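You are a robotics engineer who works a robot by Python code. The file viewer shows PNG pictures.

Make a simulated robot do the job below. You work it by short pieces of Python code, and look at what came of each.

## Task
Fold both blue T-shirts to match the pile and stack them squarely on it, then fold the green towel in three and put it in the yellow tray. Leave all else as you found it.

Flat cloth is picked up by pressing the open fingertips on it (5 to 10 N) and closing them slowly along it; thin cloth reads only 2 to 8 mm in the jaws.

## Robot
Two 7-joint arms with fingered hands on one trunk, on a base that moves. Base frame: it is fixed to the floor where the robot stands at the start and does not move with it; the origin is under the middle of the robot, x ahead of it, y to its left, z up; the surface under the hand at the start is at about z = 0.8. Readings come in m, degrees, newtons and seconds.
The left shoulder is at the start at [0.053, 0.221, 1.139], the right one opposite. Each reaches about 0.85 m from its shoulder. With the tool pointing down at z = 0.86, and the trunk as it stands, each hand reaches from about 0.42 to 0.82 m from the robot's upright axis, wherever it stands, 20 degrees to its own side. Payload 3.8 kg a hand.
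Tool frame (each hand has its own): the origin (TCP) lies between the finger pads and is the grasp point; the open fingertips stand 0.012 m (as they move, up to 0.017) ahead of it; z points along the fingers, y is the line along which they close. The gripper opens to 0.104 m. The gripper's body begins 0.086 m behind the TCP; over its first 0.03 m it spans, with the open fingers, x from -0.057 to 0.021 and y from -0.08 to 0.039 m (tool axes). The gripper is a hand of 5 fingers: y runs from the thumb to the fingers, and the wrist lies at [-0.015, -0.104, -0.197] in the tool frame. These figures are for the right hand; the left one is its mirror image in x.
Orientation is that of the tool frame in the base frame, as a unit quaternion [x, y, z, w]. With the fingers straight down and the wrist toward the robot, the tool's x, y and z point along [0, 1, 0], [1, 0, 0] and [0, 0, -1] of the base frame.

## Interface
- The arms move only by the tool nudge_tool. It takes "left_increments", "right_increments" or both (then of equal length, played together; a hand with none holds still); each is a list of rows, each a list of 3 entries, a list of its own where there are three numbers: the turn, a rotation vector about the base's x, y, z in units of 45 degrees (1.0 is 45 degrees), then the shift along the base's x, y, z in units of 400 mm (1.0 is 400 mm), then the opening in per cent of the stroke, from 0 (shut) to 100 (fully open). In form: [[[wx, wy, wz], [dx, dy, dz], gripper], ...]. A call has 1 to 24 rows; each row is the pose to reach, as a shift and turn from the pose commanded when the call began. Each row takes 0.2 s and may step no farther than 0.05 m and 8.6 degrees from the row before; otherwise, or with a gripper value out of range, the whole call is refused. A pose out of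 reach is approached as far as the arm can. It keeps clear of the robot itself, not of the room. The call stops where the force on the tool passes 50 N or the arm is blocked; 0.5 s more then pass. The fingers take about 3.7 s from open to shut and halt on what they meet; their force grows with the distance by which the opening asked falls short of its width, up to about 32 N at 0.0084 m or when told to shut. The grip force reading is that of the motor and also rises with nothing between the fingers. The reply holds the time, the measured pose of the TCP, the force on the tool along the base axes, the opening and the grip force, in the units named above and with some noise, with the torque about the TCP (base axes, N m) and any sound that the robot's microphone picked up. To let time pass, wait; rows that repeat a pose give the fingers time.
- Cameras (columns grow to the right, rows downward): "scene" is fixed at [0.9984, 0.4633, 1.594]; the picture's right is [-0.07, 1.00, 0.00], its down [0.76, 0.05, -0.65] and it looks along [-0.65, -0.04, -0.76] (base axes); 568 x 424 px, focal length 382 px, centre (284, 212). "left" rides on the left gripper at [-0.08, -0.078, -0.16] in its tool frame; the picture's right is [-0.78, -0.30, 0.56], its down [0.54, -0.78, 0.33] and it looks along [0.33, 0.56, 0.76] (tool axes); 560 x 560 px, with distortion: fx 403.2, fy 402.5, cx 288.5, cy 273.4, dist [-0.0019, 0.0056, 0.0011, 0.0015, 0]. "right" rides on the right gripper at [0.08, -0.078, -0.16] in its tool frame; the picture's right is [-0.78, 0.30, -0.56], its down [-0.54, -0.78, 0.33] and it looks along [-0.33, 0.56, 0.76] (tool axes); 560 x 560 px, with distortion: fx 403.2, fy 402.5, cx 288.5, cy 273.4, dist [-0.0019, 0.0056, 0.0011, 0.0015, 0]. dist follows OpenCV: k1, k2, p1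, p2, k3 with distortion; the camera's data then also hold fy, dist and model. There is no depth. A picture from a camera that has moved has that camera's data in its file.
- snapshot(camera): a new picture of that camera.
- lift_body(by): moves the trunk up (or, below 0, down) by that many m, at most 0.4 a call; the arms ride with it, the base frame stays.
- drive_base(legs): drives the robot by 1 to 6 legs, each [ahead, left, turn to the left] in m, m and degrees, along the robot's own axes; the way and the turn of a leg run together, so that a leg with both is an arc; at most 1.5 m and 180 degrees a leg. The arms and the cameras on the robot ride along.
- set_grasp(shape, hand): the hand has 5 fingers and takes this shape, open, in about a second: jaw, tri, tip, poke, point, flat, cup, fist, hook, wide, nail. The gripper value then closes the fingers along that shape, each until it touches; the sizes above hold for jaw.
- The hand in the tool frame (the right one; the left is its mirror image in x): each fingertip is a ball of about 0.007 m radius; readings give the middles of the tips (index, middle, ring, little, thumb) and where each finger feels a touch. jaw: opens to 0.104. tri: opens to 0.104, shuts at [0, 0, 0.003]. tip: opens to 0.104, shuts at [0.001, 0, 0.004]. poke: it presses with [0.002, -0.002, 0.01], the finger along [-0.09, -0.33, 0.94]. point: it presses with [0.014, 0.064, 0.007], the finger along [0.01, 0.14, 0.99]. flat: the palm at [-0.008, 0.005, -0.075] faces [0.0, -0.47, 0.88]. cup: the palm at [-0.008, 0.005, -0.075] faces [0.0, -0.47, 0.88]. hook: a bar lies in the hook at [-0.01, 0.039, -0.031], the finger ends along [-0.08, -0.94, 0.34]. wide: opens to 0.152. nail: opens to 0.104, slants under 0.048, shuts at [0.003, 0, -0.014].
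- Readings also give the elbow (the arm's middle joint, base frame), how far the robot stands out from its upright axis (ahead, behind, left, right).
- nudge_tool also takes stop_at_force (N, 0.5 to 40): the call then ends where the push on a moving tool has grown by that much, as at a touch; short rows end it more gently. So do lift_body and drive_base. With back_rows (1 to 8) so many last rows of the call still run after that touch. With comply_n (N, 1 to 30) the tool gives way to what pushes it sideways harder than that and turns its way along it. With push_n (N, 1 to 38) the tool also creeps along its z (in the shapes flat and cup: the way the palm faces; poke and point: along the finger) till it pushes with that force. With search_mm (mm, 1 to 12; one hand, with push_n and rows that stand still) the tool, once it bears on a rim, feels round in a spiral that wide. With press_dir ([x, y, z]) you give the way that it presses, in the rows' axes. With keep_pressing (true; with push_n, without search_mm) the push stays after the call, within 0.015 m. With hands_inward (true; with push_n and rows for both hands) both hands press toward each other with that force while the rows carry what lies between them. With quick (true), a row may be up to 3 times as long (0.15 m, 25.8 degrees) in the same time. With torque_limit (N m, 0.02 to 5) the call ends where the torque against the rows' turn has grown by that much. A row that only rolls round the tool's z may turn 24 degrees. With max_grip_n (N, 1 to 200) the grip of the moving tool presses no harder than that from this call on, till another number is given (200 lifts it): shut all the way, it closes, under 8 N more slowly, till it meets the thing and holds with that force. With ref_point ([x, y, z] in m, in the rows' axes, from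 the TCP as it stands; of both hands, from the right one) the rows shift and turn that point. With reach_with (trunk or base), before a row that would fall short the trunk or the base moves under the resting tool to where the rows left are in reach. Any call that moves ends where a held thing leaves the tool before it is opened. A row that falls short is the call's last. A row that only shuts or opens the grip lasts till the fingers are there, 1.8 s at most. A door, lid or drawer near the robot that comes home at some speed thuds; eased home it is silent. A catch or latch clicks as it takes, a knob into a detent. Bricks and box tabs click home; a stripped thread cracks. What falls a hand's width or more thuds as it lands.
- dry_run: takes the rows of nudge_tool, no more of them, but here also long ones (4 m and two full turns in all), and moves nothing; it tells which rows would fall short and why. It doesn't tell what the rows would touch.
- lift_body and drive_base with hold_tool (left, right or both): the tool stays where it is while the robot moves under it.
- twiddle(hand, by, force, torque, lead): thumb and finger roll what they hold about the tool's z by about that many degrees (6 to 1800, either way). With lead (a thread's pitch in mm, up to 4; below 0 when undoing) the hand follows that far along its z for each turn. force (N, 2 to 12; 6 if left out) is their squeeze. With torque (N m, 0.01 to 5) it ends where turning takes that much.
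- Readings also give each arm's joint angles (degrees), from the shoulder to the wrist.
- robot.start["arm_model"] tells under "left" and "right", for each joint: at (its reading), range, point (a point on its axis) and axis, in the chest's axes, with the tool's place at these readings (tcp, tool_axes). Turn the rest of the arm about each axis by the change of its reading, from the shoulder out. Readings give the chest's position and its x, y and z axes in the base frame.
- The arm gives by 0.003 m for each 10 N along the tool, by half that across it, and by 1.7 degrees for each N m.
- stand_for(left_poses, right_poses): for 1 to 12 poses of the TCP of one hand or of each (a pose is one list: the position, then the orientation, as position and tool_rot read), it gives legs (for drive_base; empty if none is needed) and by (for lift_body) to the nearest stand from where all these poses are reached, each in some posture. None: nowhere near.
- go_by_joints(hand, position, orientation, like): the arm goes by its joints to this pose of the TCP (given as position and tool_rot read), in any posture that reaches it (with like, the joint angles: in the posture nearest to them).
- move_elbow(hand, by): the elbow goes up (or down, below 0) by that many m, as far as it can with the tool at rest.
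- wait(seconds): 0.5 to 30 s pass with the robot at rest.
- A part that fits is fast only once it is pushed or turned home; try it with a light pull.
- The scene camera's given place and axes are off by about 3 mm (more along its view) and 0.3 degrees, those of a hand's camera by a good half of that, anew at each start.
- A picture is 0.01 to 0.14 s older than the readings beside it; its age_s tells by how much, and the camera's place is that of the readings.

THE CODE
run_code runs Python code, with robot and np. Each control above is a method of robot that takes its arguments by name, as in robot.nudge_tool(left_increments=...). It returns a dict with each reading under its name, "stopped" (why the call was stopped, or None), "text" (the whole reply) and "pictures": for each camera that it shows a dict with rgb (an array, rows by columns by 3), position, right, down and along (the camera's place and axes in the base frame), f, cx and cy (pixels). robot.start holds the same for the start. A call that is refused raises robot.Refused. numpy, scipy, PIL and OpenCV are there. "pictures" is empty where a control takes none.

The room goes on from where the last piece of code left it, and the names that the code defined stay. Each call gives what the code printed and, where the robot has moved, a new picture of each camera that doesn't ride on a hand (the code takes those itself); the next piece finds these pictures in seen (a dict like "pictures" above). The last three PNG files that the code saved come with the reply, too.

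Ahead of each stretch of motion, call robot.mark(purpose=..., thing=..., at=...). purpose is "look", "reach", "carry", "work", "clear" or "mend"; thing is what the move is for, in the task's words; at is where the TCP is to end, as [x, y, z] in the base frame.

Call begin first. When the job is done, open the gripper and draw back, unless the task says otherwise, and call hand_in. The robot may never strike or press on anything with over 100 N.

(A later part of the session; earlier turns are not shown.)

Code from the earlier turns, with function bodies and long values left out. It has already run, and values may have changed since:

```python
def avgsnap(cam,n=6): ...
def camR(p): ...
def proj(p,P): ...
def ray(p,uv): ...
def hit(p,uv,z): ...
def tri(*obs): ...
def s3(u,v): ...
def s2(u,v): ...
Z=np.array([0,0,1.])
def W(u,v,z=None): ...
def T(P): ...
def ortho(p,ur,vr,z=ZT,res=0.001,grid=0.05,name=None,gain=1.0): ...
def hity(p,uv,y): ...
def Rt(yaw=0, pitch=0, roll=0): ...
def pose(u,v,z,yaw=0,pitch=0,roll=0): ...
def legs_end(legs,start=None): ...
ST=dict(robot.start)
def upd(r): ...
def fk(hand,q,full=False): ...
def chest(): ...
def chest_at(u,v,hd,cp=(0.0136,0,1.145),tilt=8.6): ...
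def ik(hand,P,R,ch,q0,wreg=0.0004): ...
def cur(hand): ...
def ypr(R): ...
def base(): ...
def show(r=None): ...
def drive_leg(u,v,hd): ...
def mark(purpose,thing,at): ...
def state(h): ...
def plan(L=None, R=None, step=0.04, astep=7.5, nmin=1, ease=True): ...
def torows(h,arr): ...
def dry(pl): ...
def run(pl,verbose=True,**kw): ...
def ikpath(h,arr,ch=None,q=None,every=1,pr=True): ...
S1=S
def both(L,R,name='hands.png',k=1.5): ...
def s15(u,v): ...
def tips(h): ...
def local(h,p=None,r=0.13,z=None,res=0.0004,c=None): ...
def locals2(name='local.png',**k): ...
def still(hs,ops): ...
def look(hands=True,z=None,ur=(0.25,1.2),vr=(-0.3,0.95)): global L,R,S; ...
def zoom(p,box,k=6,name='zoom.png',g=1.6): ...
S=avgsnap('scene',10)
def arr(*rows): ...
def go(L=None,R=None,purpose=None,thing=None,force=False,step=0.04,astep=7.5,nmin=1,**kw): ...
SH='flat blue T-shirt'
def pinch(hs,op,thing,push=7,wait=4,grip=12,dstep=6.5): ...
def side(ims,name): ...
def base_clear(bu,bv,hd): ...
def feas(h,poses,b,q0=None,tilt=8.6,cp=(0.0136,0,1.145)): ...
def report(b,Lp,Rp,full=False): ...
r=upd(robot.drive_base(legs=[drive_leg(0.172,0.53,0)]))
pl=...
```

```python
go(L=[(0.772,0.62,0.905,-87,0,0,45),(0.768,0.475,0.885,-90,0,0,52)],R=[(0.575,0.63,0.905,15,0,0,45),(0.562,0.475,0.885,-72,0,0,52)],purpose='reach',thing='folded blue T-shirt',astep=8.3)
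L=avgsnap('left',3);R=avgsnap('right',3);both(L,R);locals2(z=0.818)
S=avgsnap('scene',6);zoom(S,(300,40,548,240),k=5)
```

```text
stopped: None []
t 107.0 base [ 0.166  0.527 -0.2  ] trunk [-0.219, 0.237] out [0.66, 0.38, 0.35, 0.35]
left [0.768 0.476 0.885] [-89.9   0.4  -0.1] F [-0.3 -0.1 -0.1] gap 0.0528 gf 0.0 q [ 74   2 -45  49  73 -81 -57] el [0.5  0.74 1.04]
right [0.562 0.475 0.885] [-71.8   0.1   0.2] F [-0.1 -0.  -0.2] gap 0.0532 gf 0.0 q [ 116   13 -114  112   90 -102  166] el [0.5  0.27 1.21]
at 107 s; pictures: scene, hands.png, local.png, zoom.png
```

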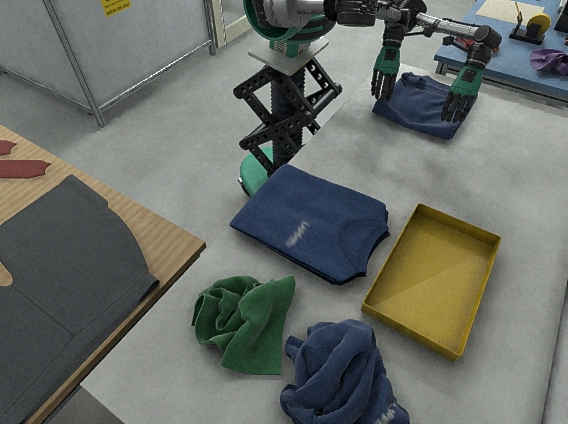

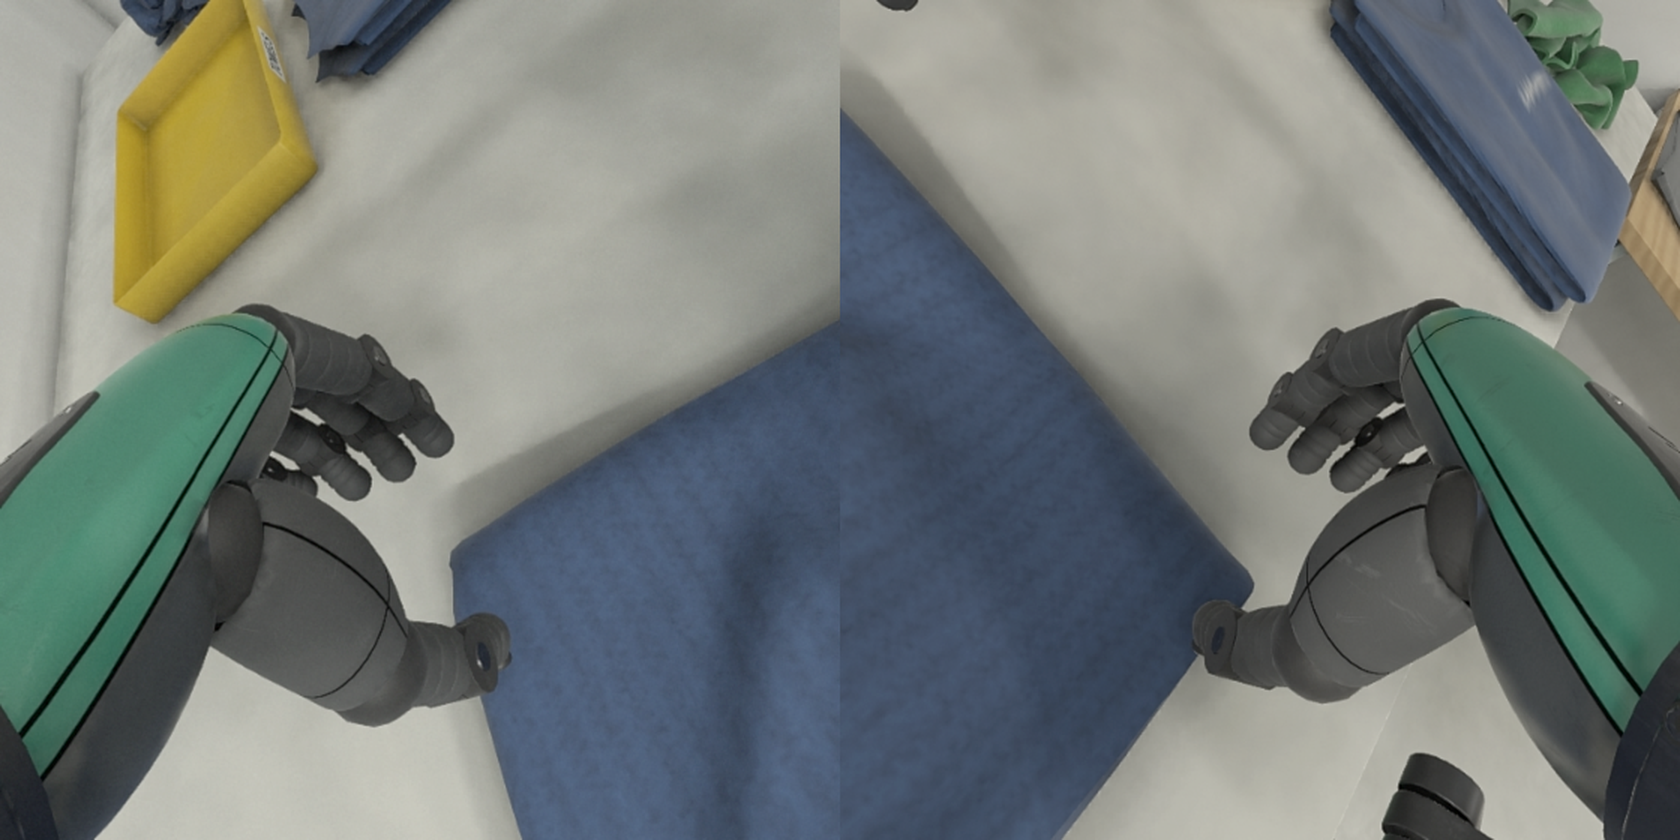

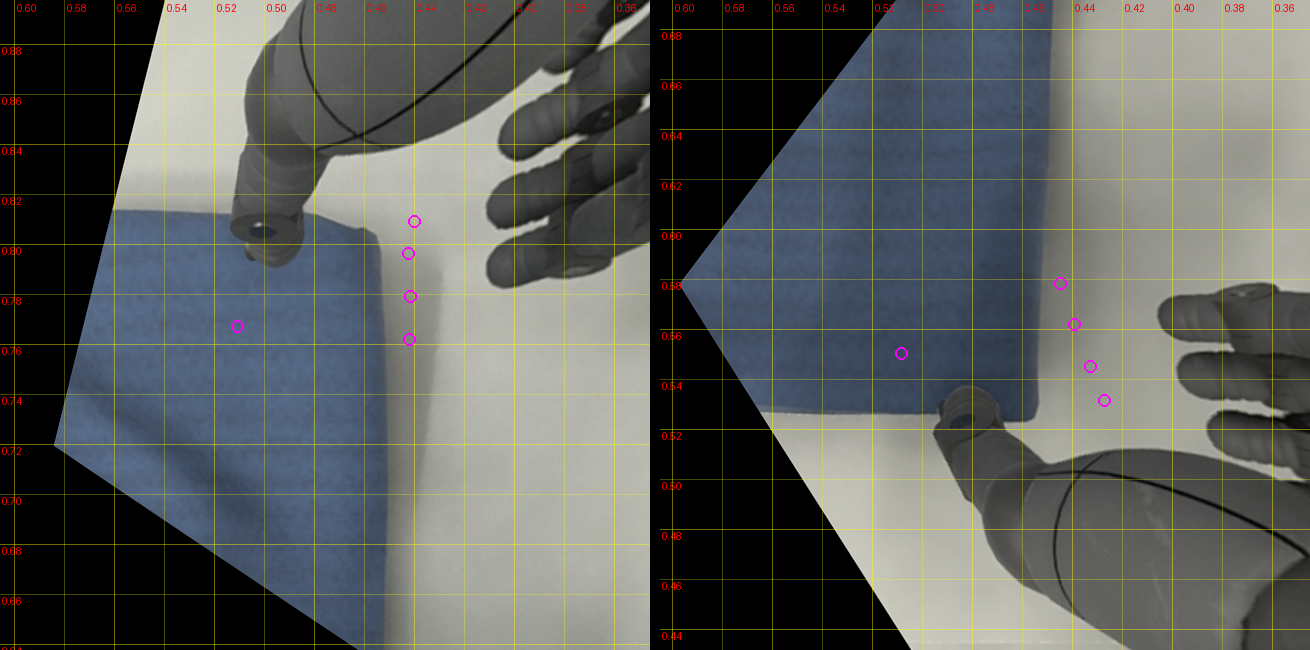

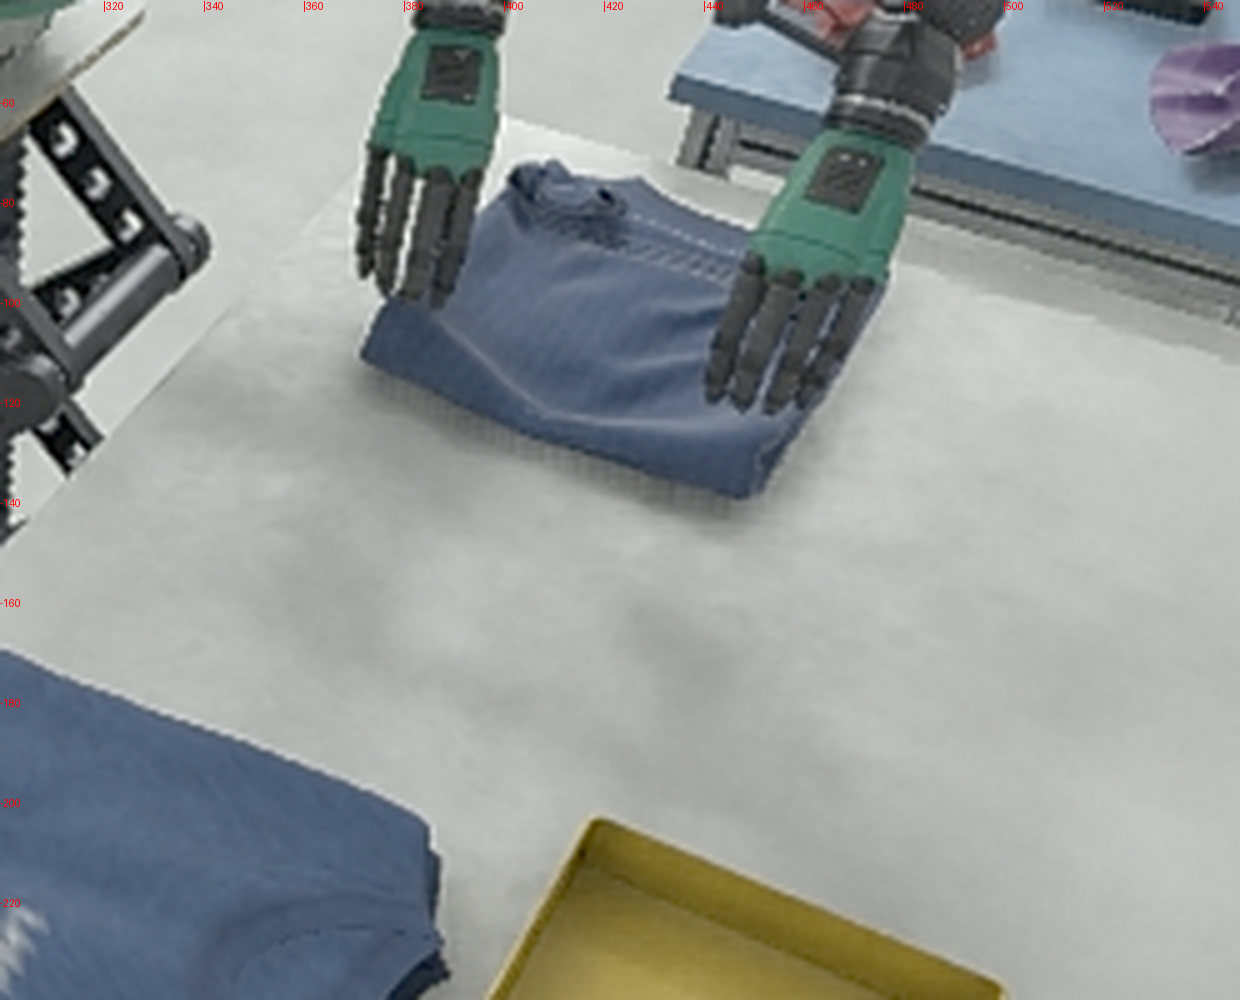

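```python
FS='folded blue T-shirt'
go(L=[(0.768,0.474,0.821,-90,-7,0,52)],R=[(0.566,0.473,0.821,-74,-7,0,52)],purpose='reach',thing=FS,step=0.02)
pinch(['left','right'],52,FS,push=7,wait=5,grip=22)
print(tips('left').round(3),tips('right').round(3))
L=avgsnap('left',2);R=avgsnap('right',2);both(L,R)
S=avgsnap('scene',6);zoom(S,(300,40,548,240),k=5)
```

```text
stopped: None []
t 108.5 base [ 0.166  0.527 -0.2  ] trunk [-0.219, 0.237] out [0.66, 0.38, 0.35, 0.35]
left [0.767 0.473 0.821] [-89.9  -7.2  -0.2] F [ 0.  -0.1  0.4] gap 0.0528 gf 0.2 q [ 75  -2 -55  39  73 -76 -60] el [0.5  0.71 1.04]
right [0.566 0.473 0.821] [-74.3  -7.1  -0.2] F [0.  0.  0.1] gap 0.0535 gf 0.0 q [ 108   16 -118  110   84  -93  167] el [0.51 0.25 1.18]
stopped: None [('left_mean force', [-0.41, -0.39, 5.82]), ('right_mean force', [0.14, -0.1, 5.45])]
t 113.8 base [ 0.166  0.526 -0.2  ] trunk [-0.219, 0.237] out [0.66, 0.38, 0.35, 0.35]
left [0.768 0.475 0.812] [-90.   -7.2   0.2] F [-0.9  1.4  7.4] gap 0.013 gf 21.8 q [ 74  -3 -55  38  73 -75 -61] el [0.49 0.71 1.04]
right [0.565 0.475 0.812] [-74.3  -7.1   0.1] F [-0.1  0.2  7.8] gap 0.0112 gf 22.3 q [ 107   16 -118  109   83  -92  167] el [0.51 0.25 1.17]
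[[0.761 0.462 0.808]
 [0.779 0.462 0.807]
 [0.796 0.465 0.81 ]
 [0.81  0.462 0.823]
 [0.766 0.484 0.812]] [[0.575 0.465 0.807]
 [0.558 0.461 0.806]
 [0.541 0.458 0.81 ]
 [0.527 0.452 0.823]
 [0.564 0.482 0.813]]
at 114 s; pictures: scene, hands.png, zoom.png
```

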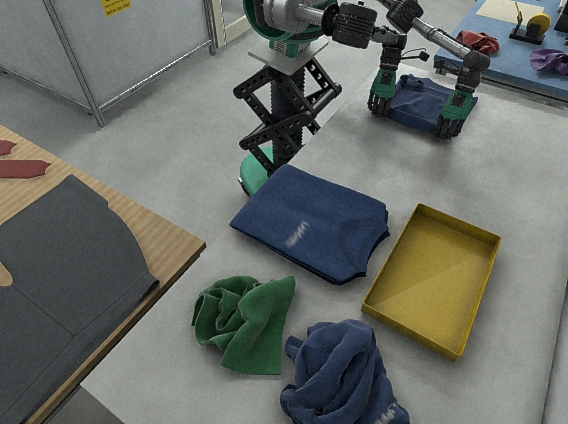

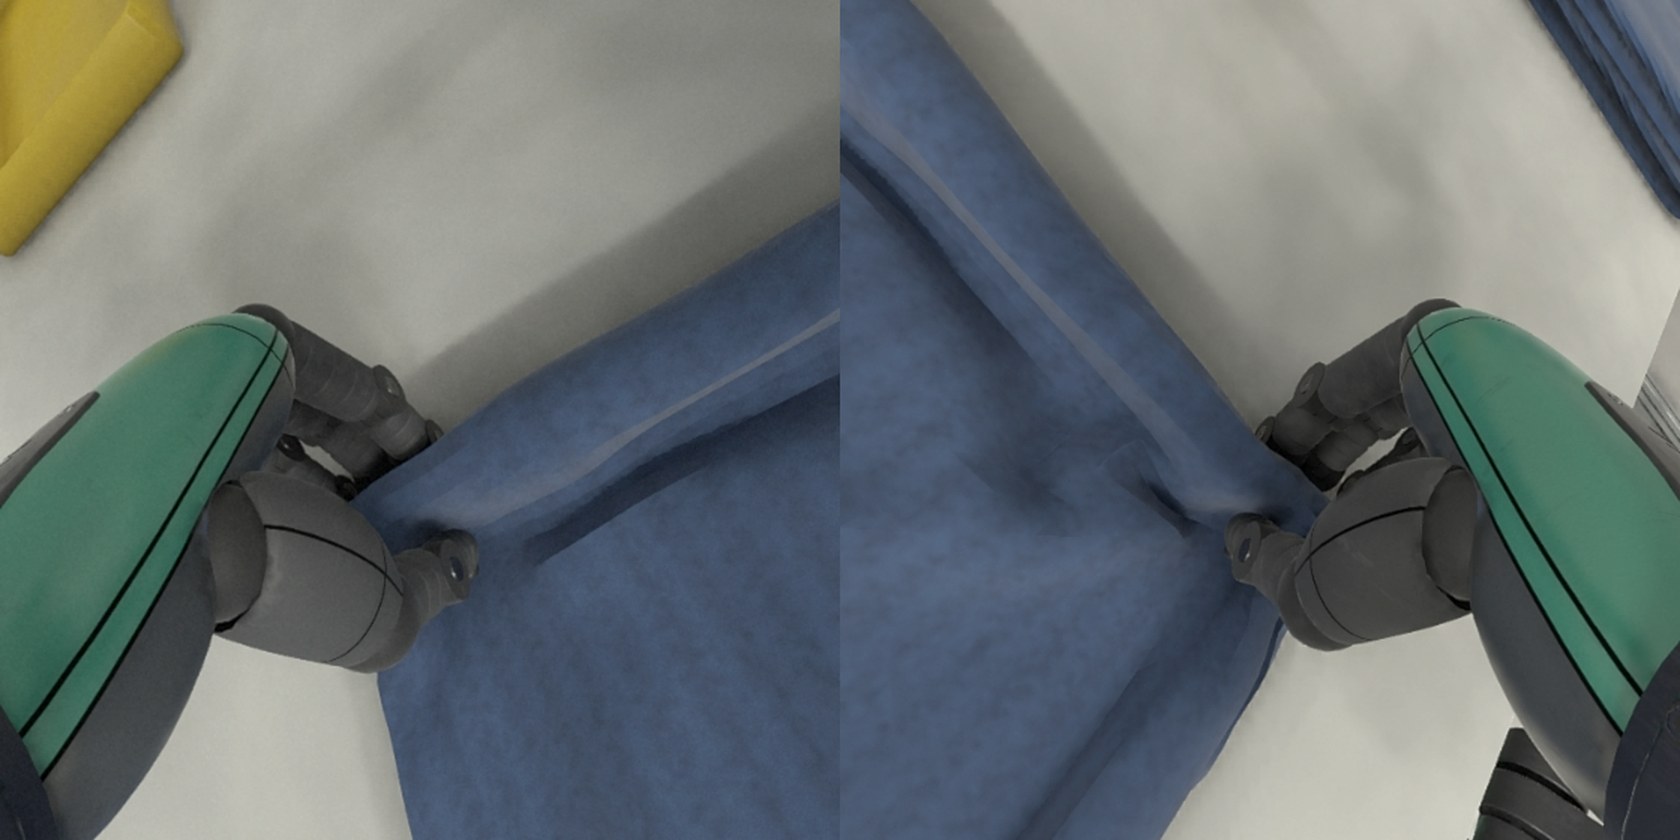

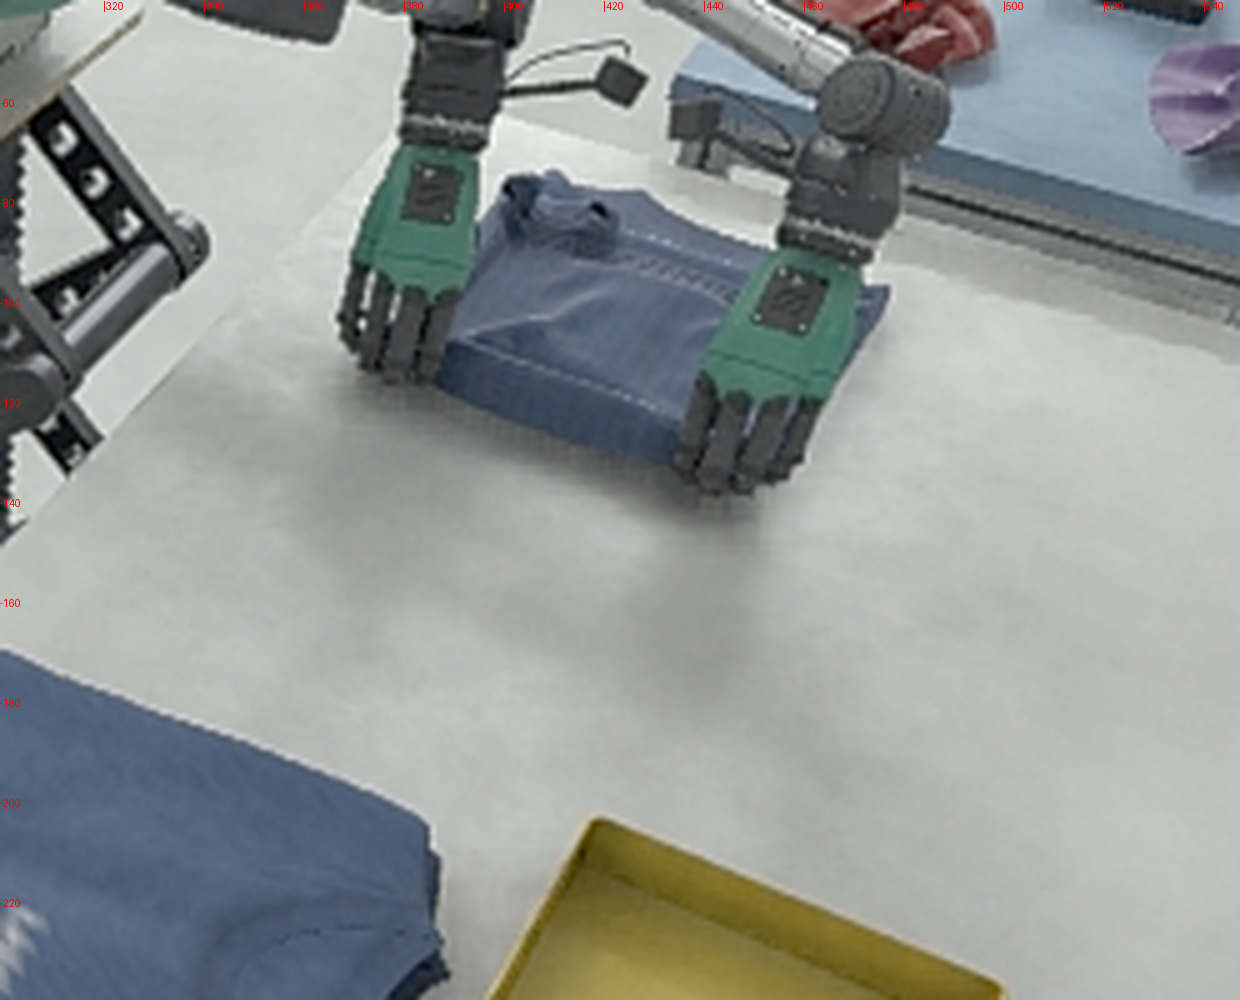

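```python
def pair(c,psi,half,pitch,op=0,dl=0,dr=0):
    e=np.array([np.cos(np.radians(psi)),np.sin(np.radians(psi))])
    l=np.array(c[:2])+half*e;r=np.array(c[:2])-half*e
    return (l[0],l[1],c[2],psi-90+dl,pitch,0,op),(r[0],r[1],c[2],psi-90+dr,pitch,0,op)
def gopair(ws,**k): return go(L=[w[0] for w in ws],R=[w[1] for w in ws],**k)
gopair([pair((0.666,0.48,0.86),0,0.1015,-5,dr=16),pair((0.655,0.49,0.96),12,0.1015,-2,dr=14)],purpose='carry',thing=FS,step=0.025)
r=upd(robot.lift_body(by=0.2));show(r);print(ST['chest position'],ST['chest axes'])
look();zoom(S,(300,0,548,200),k=5)
```

```text
stopped: None []
t 116.5 base [ 0.166  0.527 -0.2  ] trunk [-0.219, 0.237] out [0.65, 0.38, 0.35, 0.35]
left [0.755 0.511 0.955] [-78.1  -2.2  -0.2] F [-1.  -0.4 -0.8] gap 0.0079 gf 22.4 q [ 76  12 -48  68  74 -84 -35] el [0.5  0.79 1.05]
right [0.556 0.469 0.956] [-64.1  -2.   -0.1] F [ 0.6  0.2 -0.6] gap 0.0077 gf 22.0 q [ 129   18 -112  118   97  -99  156] el [0.47 0.24 1.28]
stopped: None []
t 119.6 base [ 0.166  0.527 -0.2  ] trunk [-0.419, 0.037] out [0.65, 0.38, 0.35, 0.36]
left [0.755 0.511 1.154] [-77.9  -1.9   0.1] F [-0.7 -0.3 -0.6] gap 0.0079 gf 21.9 q [ 68   1 -34  52  61 -87 -46] el [0.46 0.74 1.26]
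right [0.557 0.468 1.155] [-63.9  -1.9  -0.1] F [ 0.2  0.  -0.5] gap 0.0077 gf 21.6 q [  98   22  -96  111   79 -115  149] el [0.46 0.22 1.39]
[-0.3935, 0.3791, 1.3494] [[0.483, 0.8756, -0.0053], [-0.8756, 0.4831, 0.0], [0.0025, 0.0046, 1.0]]
at 120 s; pictures: scene, map.png, hands.png, zoom.png
```

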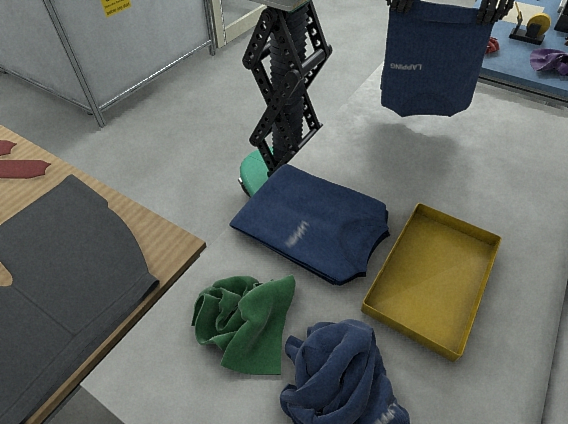

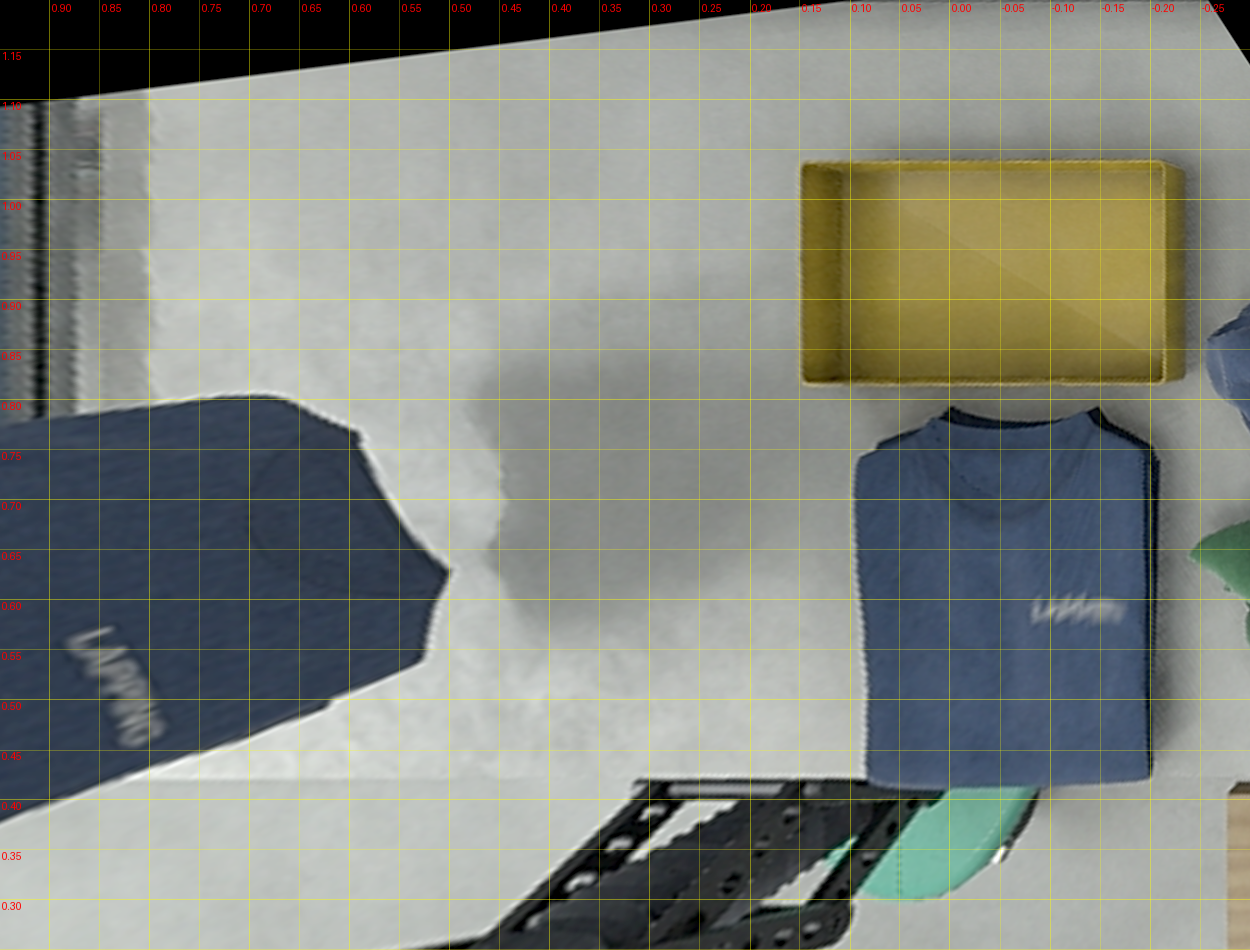

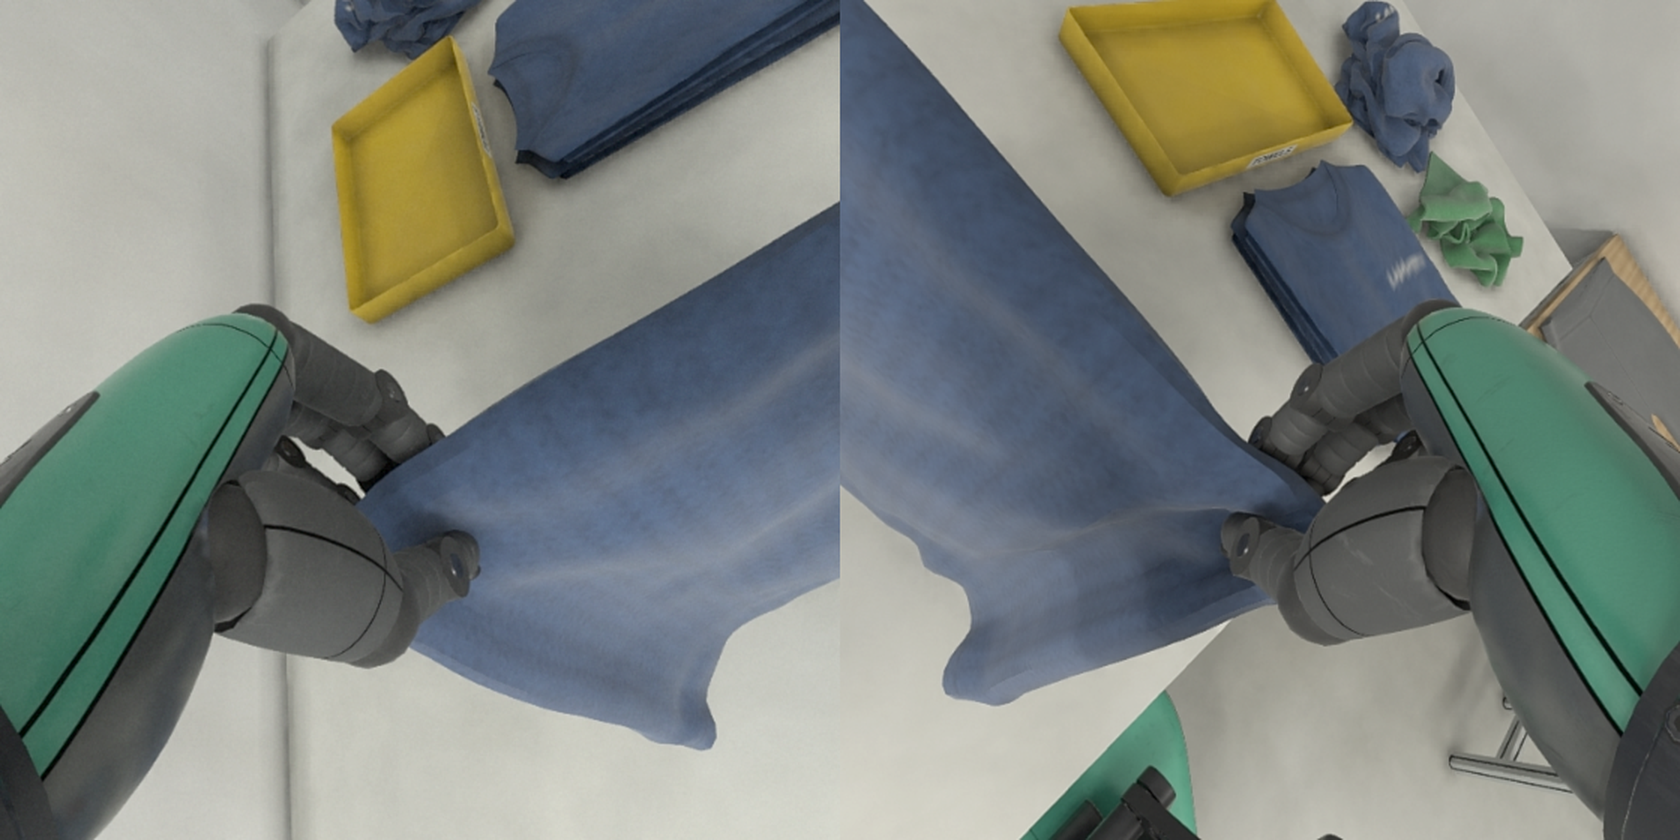

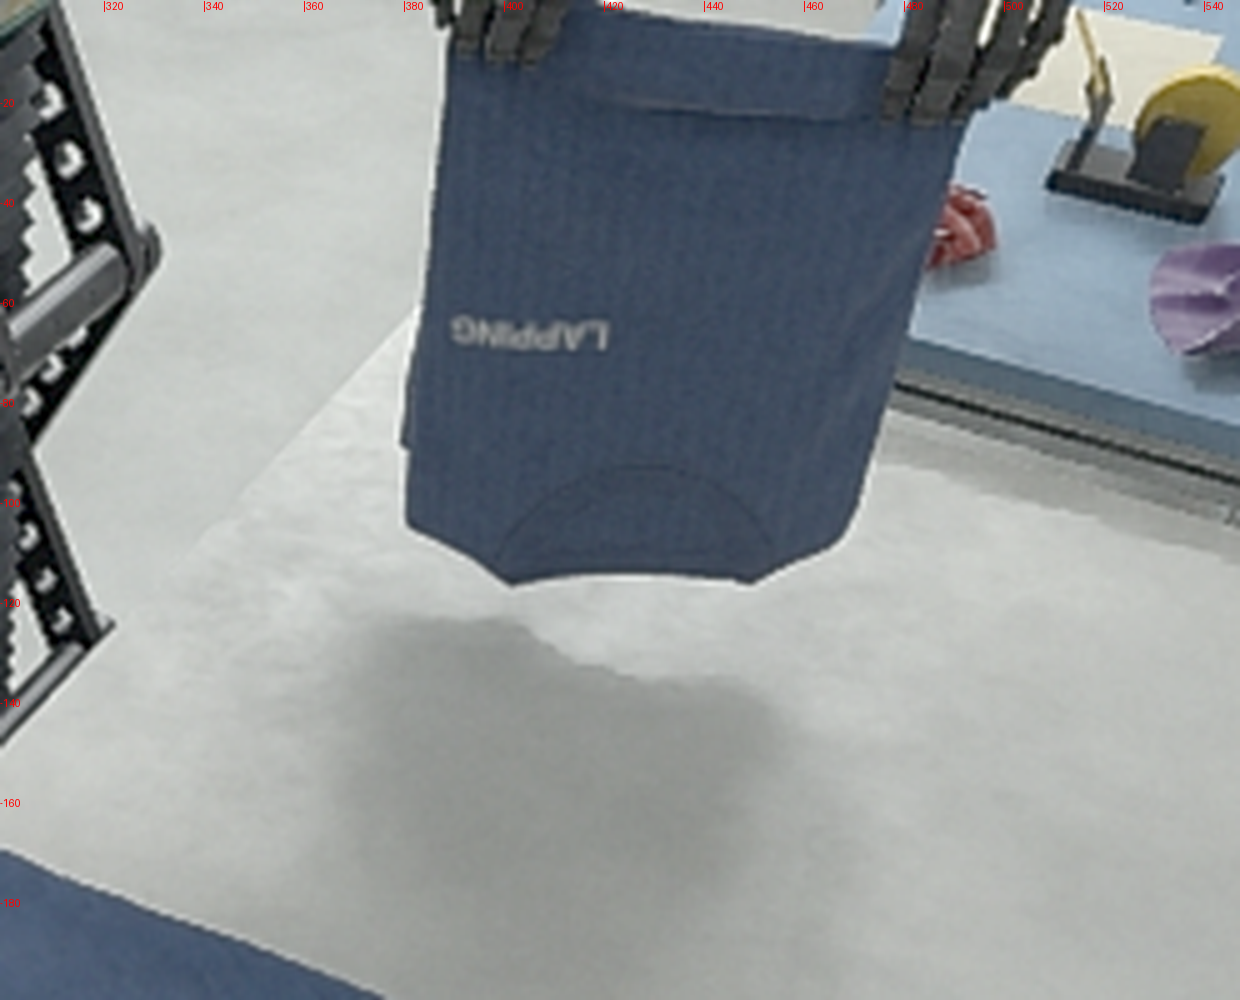

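```python
def hitplane(p,uv,P0,n):
    d=ray(p,uv);return p['position']+d*((P0-p['position'])@n)/(d@n)
def hplane():
    a,b=cur('left')[0],cur('right')[0];e=a-b;e[2]=0;e/=np.linalg.norm(e);return (a+b)/2,e,np.cross(e,Z)
c,e,n=hplane()
def zp(x,y,box,k): return (box[0]+(x+.5)/k-.5,box[1]+(y+.5)/k-.5)
for nm,xy in dict(neckR=(512,585),neckL=(752,583),shR=(407,522),shL=(843,540),top=(740,25),topR=(447,50),topL=(968,120)).items():
    X=hitplane(S,zp(*xy,(300,0),5),c,n);print(nm,round((X-c)@e,3),round(X[2]-c[2],3))
for nm,a,b in (('neck1',s3(1163,682),s15(1254-840,193)),('neck2',s3(1097,815),s15(1322-840,161)),('sh2',s3(1020,846),s15(1367-840,166))):
    X,er=tri((S1,a),(R,b));print(nm,T(X).round(3),er[0])
HI=dict(tilt=0.3,cp=(0.0,0,1.349))
pth=[((0.80,-0.074,1.2),25),((0.70,-0.074,1.11),28),((0.62,-0.074,1.035),30),((0.53,-0.074,0.94),35),((0.46,-0.074,0.86),40)]
for b in [(0.05,0.05,-10),(0.1,0.05,-10),(0.0,0.05,-10)]:
    print(b,base_clear(*b))
    for i,h in enumerate(('left','right')):
        for x in feas(h,[pair(c_,90,0.1015,p_,dr=8)[i] for c_,p_ in pth],b,**HI): print('  ',h,round(x[0],3),x[2],x[3])
```

```text
neckR -0.023 -0.34
neckL 0.123 -0.302
shR -0.101 -0.308
shL 0.165 -0.259
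top 0.013 0.024
topR -0.137 -0.009
topL 0.139 -0.006
neck1 [0.779 0.005 0.82 ] 0.002478262276663135
neck2 [ 0.787 -0.146  0.819] 0.002954117127163556
sh2 [ 0.752 -0.211  0.832] 0.002101812411372073
(0.05, 0.05, -10) (np.float64(0.142), np.float64(0.176))
   left 0.0 [ 64  15 -49  71   6 -68  51] [0.4  0.27 1.24]
   left 0.0 [ 46  24 -54  96  -7 -74  65] [0.35 0.32 1.17]
   left 0.0 [ 34  28 -61 106 -21 -76  76] [0.31 0.35 1.13]
   left 0.0 [ 23  29 -73 104 -43 -78  93] [0.26 0.36 1.1 ]
   left 0.0 [ 16  24 -82  91 -59 -82 109] [0.22 0.34 1.08]
   right 0.0 [ 67  14 -41  55  37 -46   8] [ 0.31 -0.27  1.26]
   right 0.0 [ 40  27 -36  89  24 -45  21] [ 0.22 -0.32  1.16]
   right 0.0 [ 19  32 -31 103  13 -37  26] [ 0.13 -0.33  1.11]
   right 0.0 [ -8  27 -20 106  -2 -17  24] [ 0.02 -0.29  1.08]
   right 0.0 [-22  18 -14  97  -6   7  17] [-0.04 -0.24  1.08]
(0.1, 0.05, -10) (np.float64(0.104), np.float64(0.169))
   left 0.0 [ 58  18 -47  86   3 -76  52] [0.44 0.29 1.21]
   left 0.0 [ 41  26 -54 107 -10 -80  65] [0.38 0.33 1.15]
   left 0.0 [ 29  30 -62 114 -25 -82  76] [0.34 0.36 1.12]
   left 0.0 [ 18  30 -76 109 -48 -83  93] [0.29 0.36 1.1 ]
   left 0.0 [ 12  25 -85  94 -63 -87 109] [0.25 0.34 1.08]
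   right 0.0 [ 59  22 -40  76  34 -53  16] [ 0.33 -0.31  1.22]
   right 0.0 [ 34  34 -36 102  22 -48  27] [ 0.23 -0.35  1.15]
   right 0.0 [ 11  39 -30 114   8 -38  34] [ 0.14 -0.36  1.12]
   right 0.0 [-19  29 -17 114  -9 -16  30] [ 0.02 -0.3   1.09]
   right 0.0 [-31  17 -10 102 -12  10  21] [-0.03 -0.23  1.1 ]
(0.0, 0.05, -10) (np.float64(0.183), np.float64(0.176))
   left 0.0 [ 71   8 -47  50   7 -57  47] [0.36 0.23 1.27]
   left 0.0 [ 49  19 -51  84  -6 -66  61] [0.31 0.3  1.18]
   left 0.0 [ 36  24 -56  96 -19 -69  72] [0.27 0.33 1.13]
   left 0.0 [ 23  26 -66  97 -41 -70  90] [0.21 0.34 1.1 ]
   left 0.0 [ 17  23 -76  87 -59 -74 108] [0.18 0.33 1.08]
   right 0.004 [ 85  -2 -47  11  60 -31 -15] [ 0.29 -0.19  1.34]
   right 0.099 [ 80  -1 -37   5  70 -36 -37] [ 0.29 -0.2   1.32]
   right 0.164 [ 68   4 -26   5  91 -42 -69] [ 0.28 -0.23  1.26]
   right 0.179 [  40    6   -5    5  140  -61 -140] [ 0.2  -0.24  1.14]
   right 0.139 [  26    3   -7    5  160  -71 -161] [ 0.15 -0.21  1.1 ]
at 120 s; pictures: none, as the robot has not moved
```

```python
gopair([pair((0.665,0.49,1.21),40,0.1015,6,dr=12),pair((0.74,0.50,1.235),100,0.1015,20,dr=10)],purpose='carry',thing=FS,step=0.03,astep=6)
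mark('carry',FS,(0.66,-0.07,1.235))
r=upd(robot.drive_base(legs=[drive_leg(0.09,0.055,-10)]));show(r)
S=avgsnap('scene',4);zoom(S,(150,0,450,300),k=4);L=avgsnap('left',2);R=avgsnap('right',2);both(L,R)
```

```text
stopped: None []
t 124.2 base [ 0.166  0.527 -0.2  ] trunk [-0.419, 0.037] out [0.63, 0.38, 0.35, 0.5]
left [0.722 0.6   1.237] [10.2 20.  -0.2] F [-0.  -0.6 -0.7] gap 0.007 gf 21.7 q [  52   16  -41  109    2 -100   48] el [0.42 0.81 1.19]
right [0.757 0.4   1.236] [19.8 19.7 -0.2] F [-0.1  0.3 -0.8] gap 0.0059 gf 22.6 q [ 113   51 -112  104   60  -39   54] el [0.38 0.1  1.42]
stopped: None []
t 128.2 base [ 0.098  0.055 -9.7  ] trunk [-0.42, 0.037] out [0.63, 0.38, 0.35, 0.5]
left [0.653 0.035 1.237] [ 0.5 19.8 -0.3] F [-0.3 -0.5 -0.6] gap 0.007 gf 21.4 q [  52   16  -41  108    2 -100   48] el [0.39 0.29 1.19]
right [ 0.654 -0.168  1.236] [10.1 19.7 -0.1] F [ 0.   0.4 -0.6] gap 0.0055 gf 21.9 q [ 113   51 -112  104   60  -39   54] el [ 0.23 -0.4   1.42]
at 129 s; pictures: scene, zoom.png, hands.png
```

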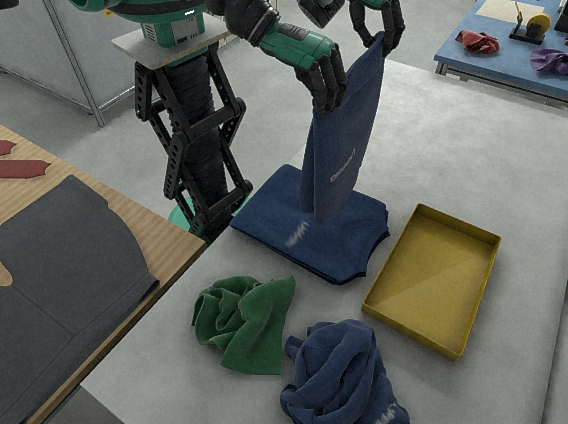

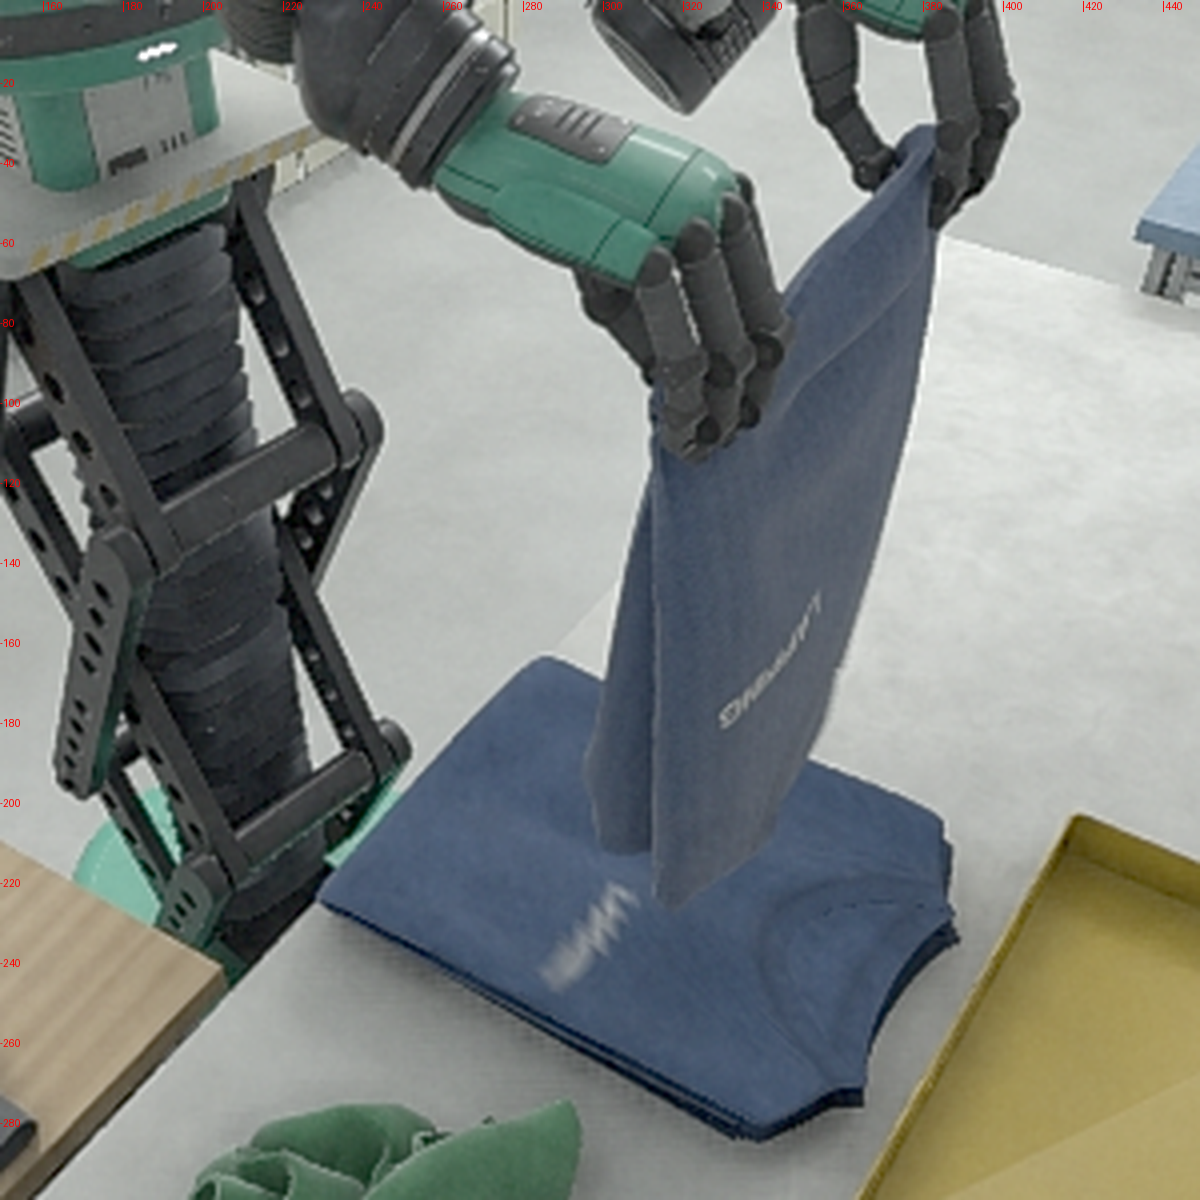

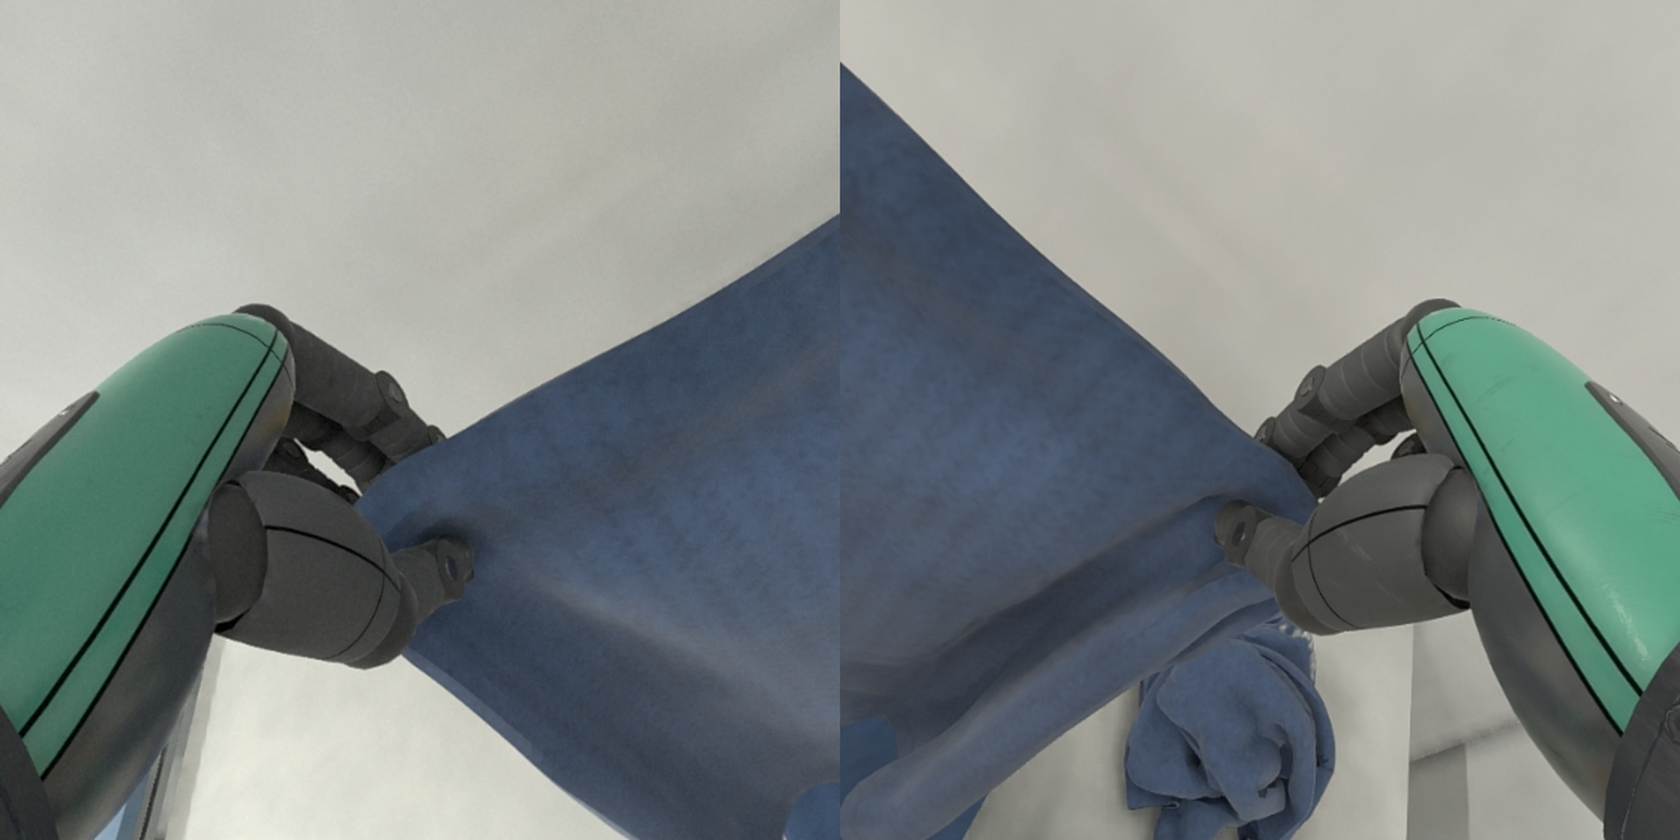

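```python
vc=-0.082
gopair([pair((0.75,vc,1.22),89,0.1015,22,dr=9),pair((0.795,vc,1.175),88,0.1015,25,dr=8)],purpose='carry',thing=FS,step=0.025)
S=avgsnap('scene',2);za=zoom(S,(220,60,460,310),k=3)
gopair([pair((0.775,vc,1.145),88,0.1015,26,dr=8),pair((0.71,vc,1.105),88,0.1015,28,dr=8),pair((0.625,vc,1.03),88,0.1015,30,dr=8)],step=0.018)
S=avgsnap('scene',4);zb=zoom(S,(220,60,460,310),k=3);side([za,zb],'zoom.png')
ortho(S,(0.38,0.86),(-0.28,0.16),z=0.835,res=0.0005,name='pile.png',gain=1.6)
```

```text
stopped: None []
t 132.0 base [ 0.098  0.055 -9.7  ] trunk [-0.42, 0.037] out [0.76, 0.38, 0.34, 0.42]
left [0.798 0.021 1.175] [-2.  25.   0.1] F [-0.5 -0.5 -0.7] gap 0.007 gf 21.5 q [ 56  10 -42  74  -1 -68  47] el [0.4  0.26 1.21]
right [ 0.791 -0.181  1.174] [ 5.9 24.9  0.2] F [-0.3  0.3 -0.6] gap 0.0053 gf 21.8 q [  98   30 -110   67   56  -24   53] el [ 0.31 -0.33  1.38]
stopped: None []
t 135.9 base [ 0.098  0.055 -9.7  ] trunk [-0.42, 0.037] out [0.6, 0.38, 0.38, 0.52]
left [0.63  0.019 1.03 ] [-2.2 29.8 -0. ] F [-0.  -0.6 -0.5] gap 0.007 gf 21.6 q [ 27  22 -54 104 -26 -72  68] el [0.3  0.33 1.11]
right [ 0.623 -0.184  1.031] [ 6.2 30.  -0.5] F [-0.1  0.5 -0.2] gap 0.0053 gf 21.7 q [ 66  56 -95 106  -9 -36  92] el [ 0.2  -0.41  1.27]
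at 136 s; pictures: scene, zoom.png, pile.png
```

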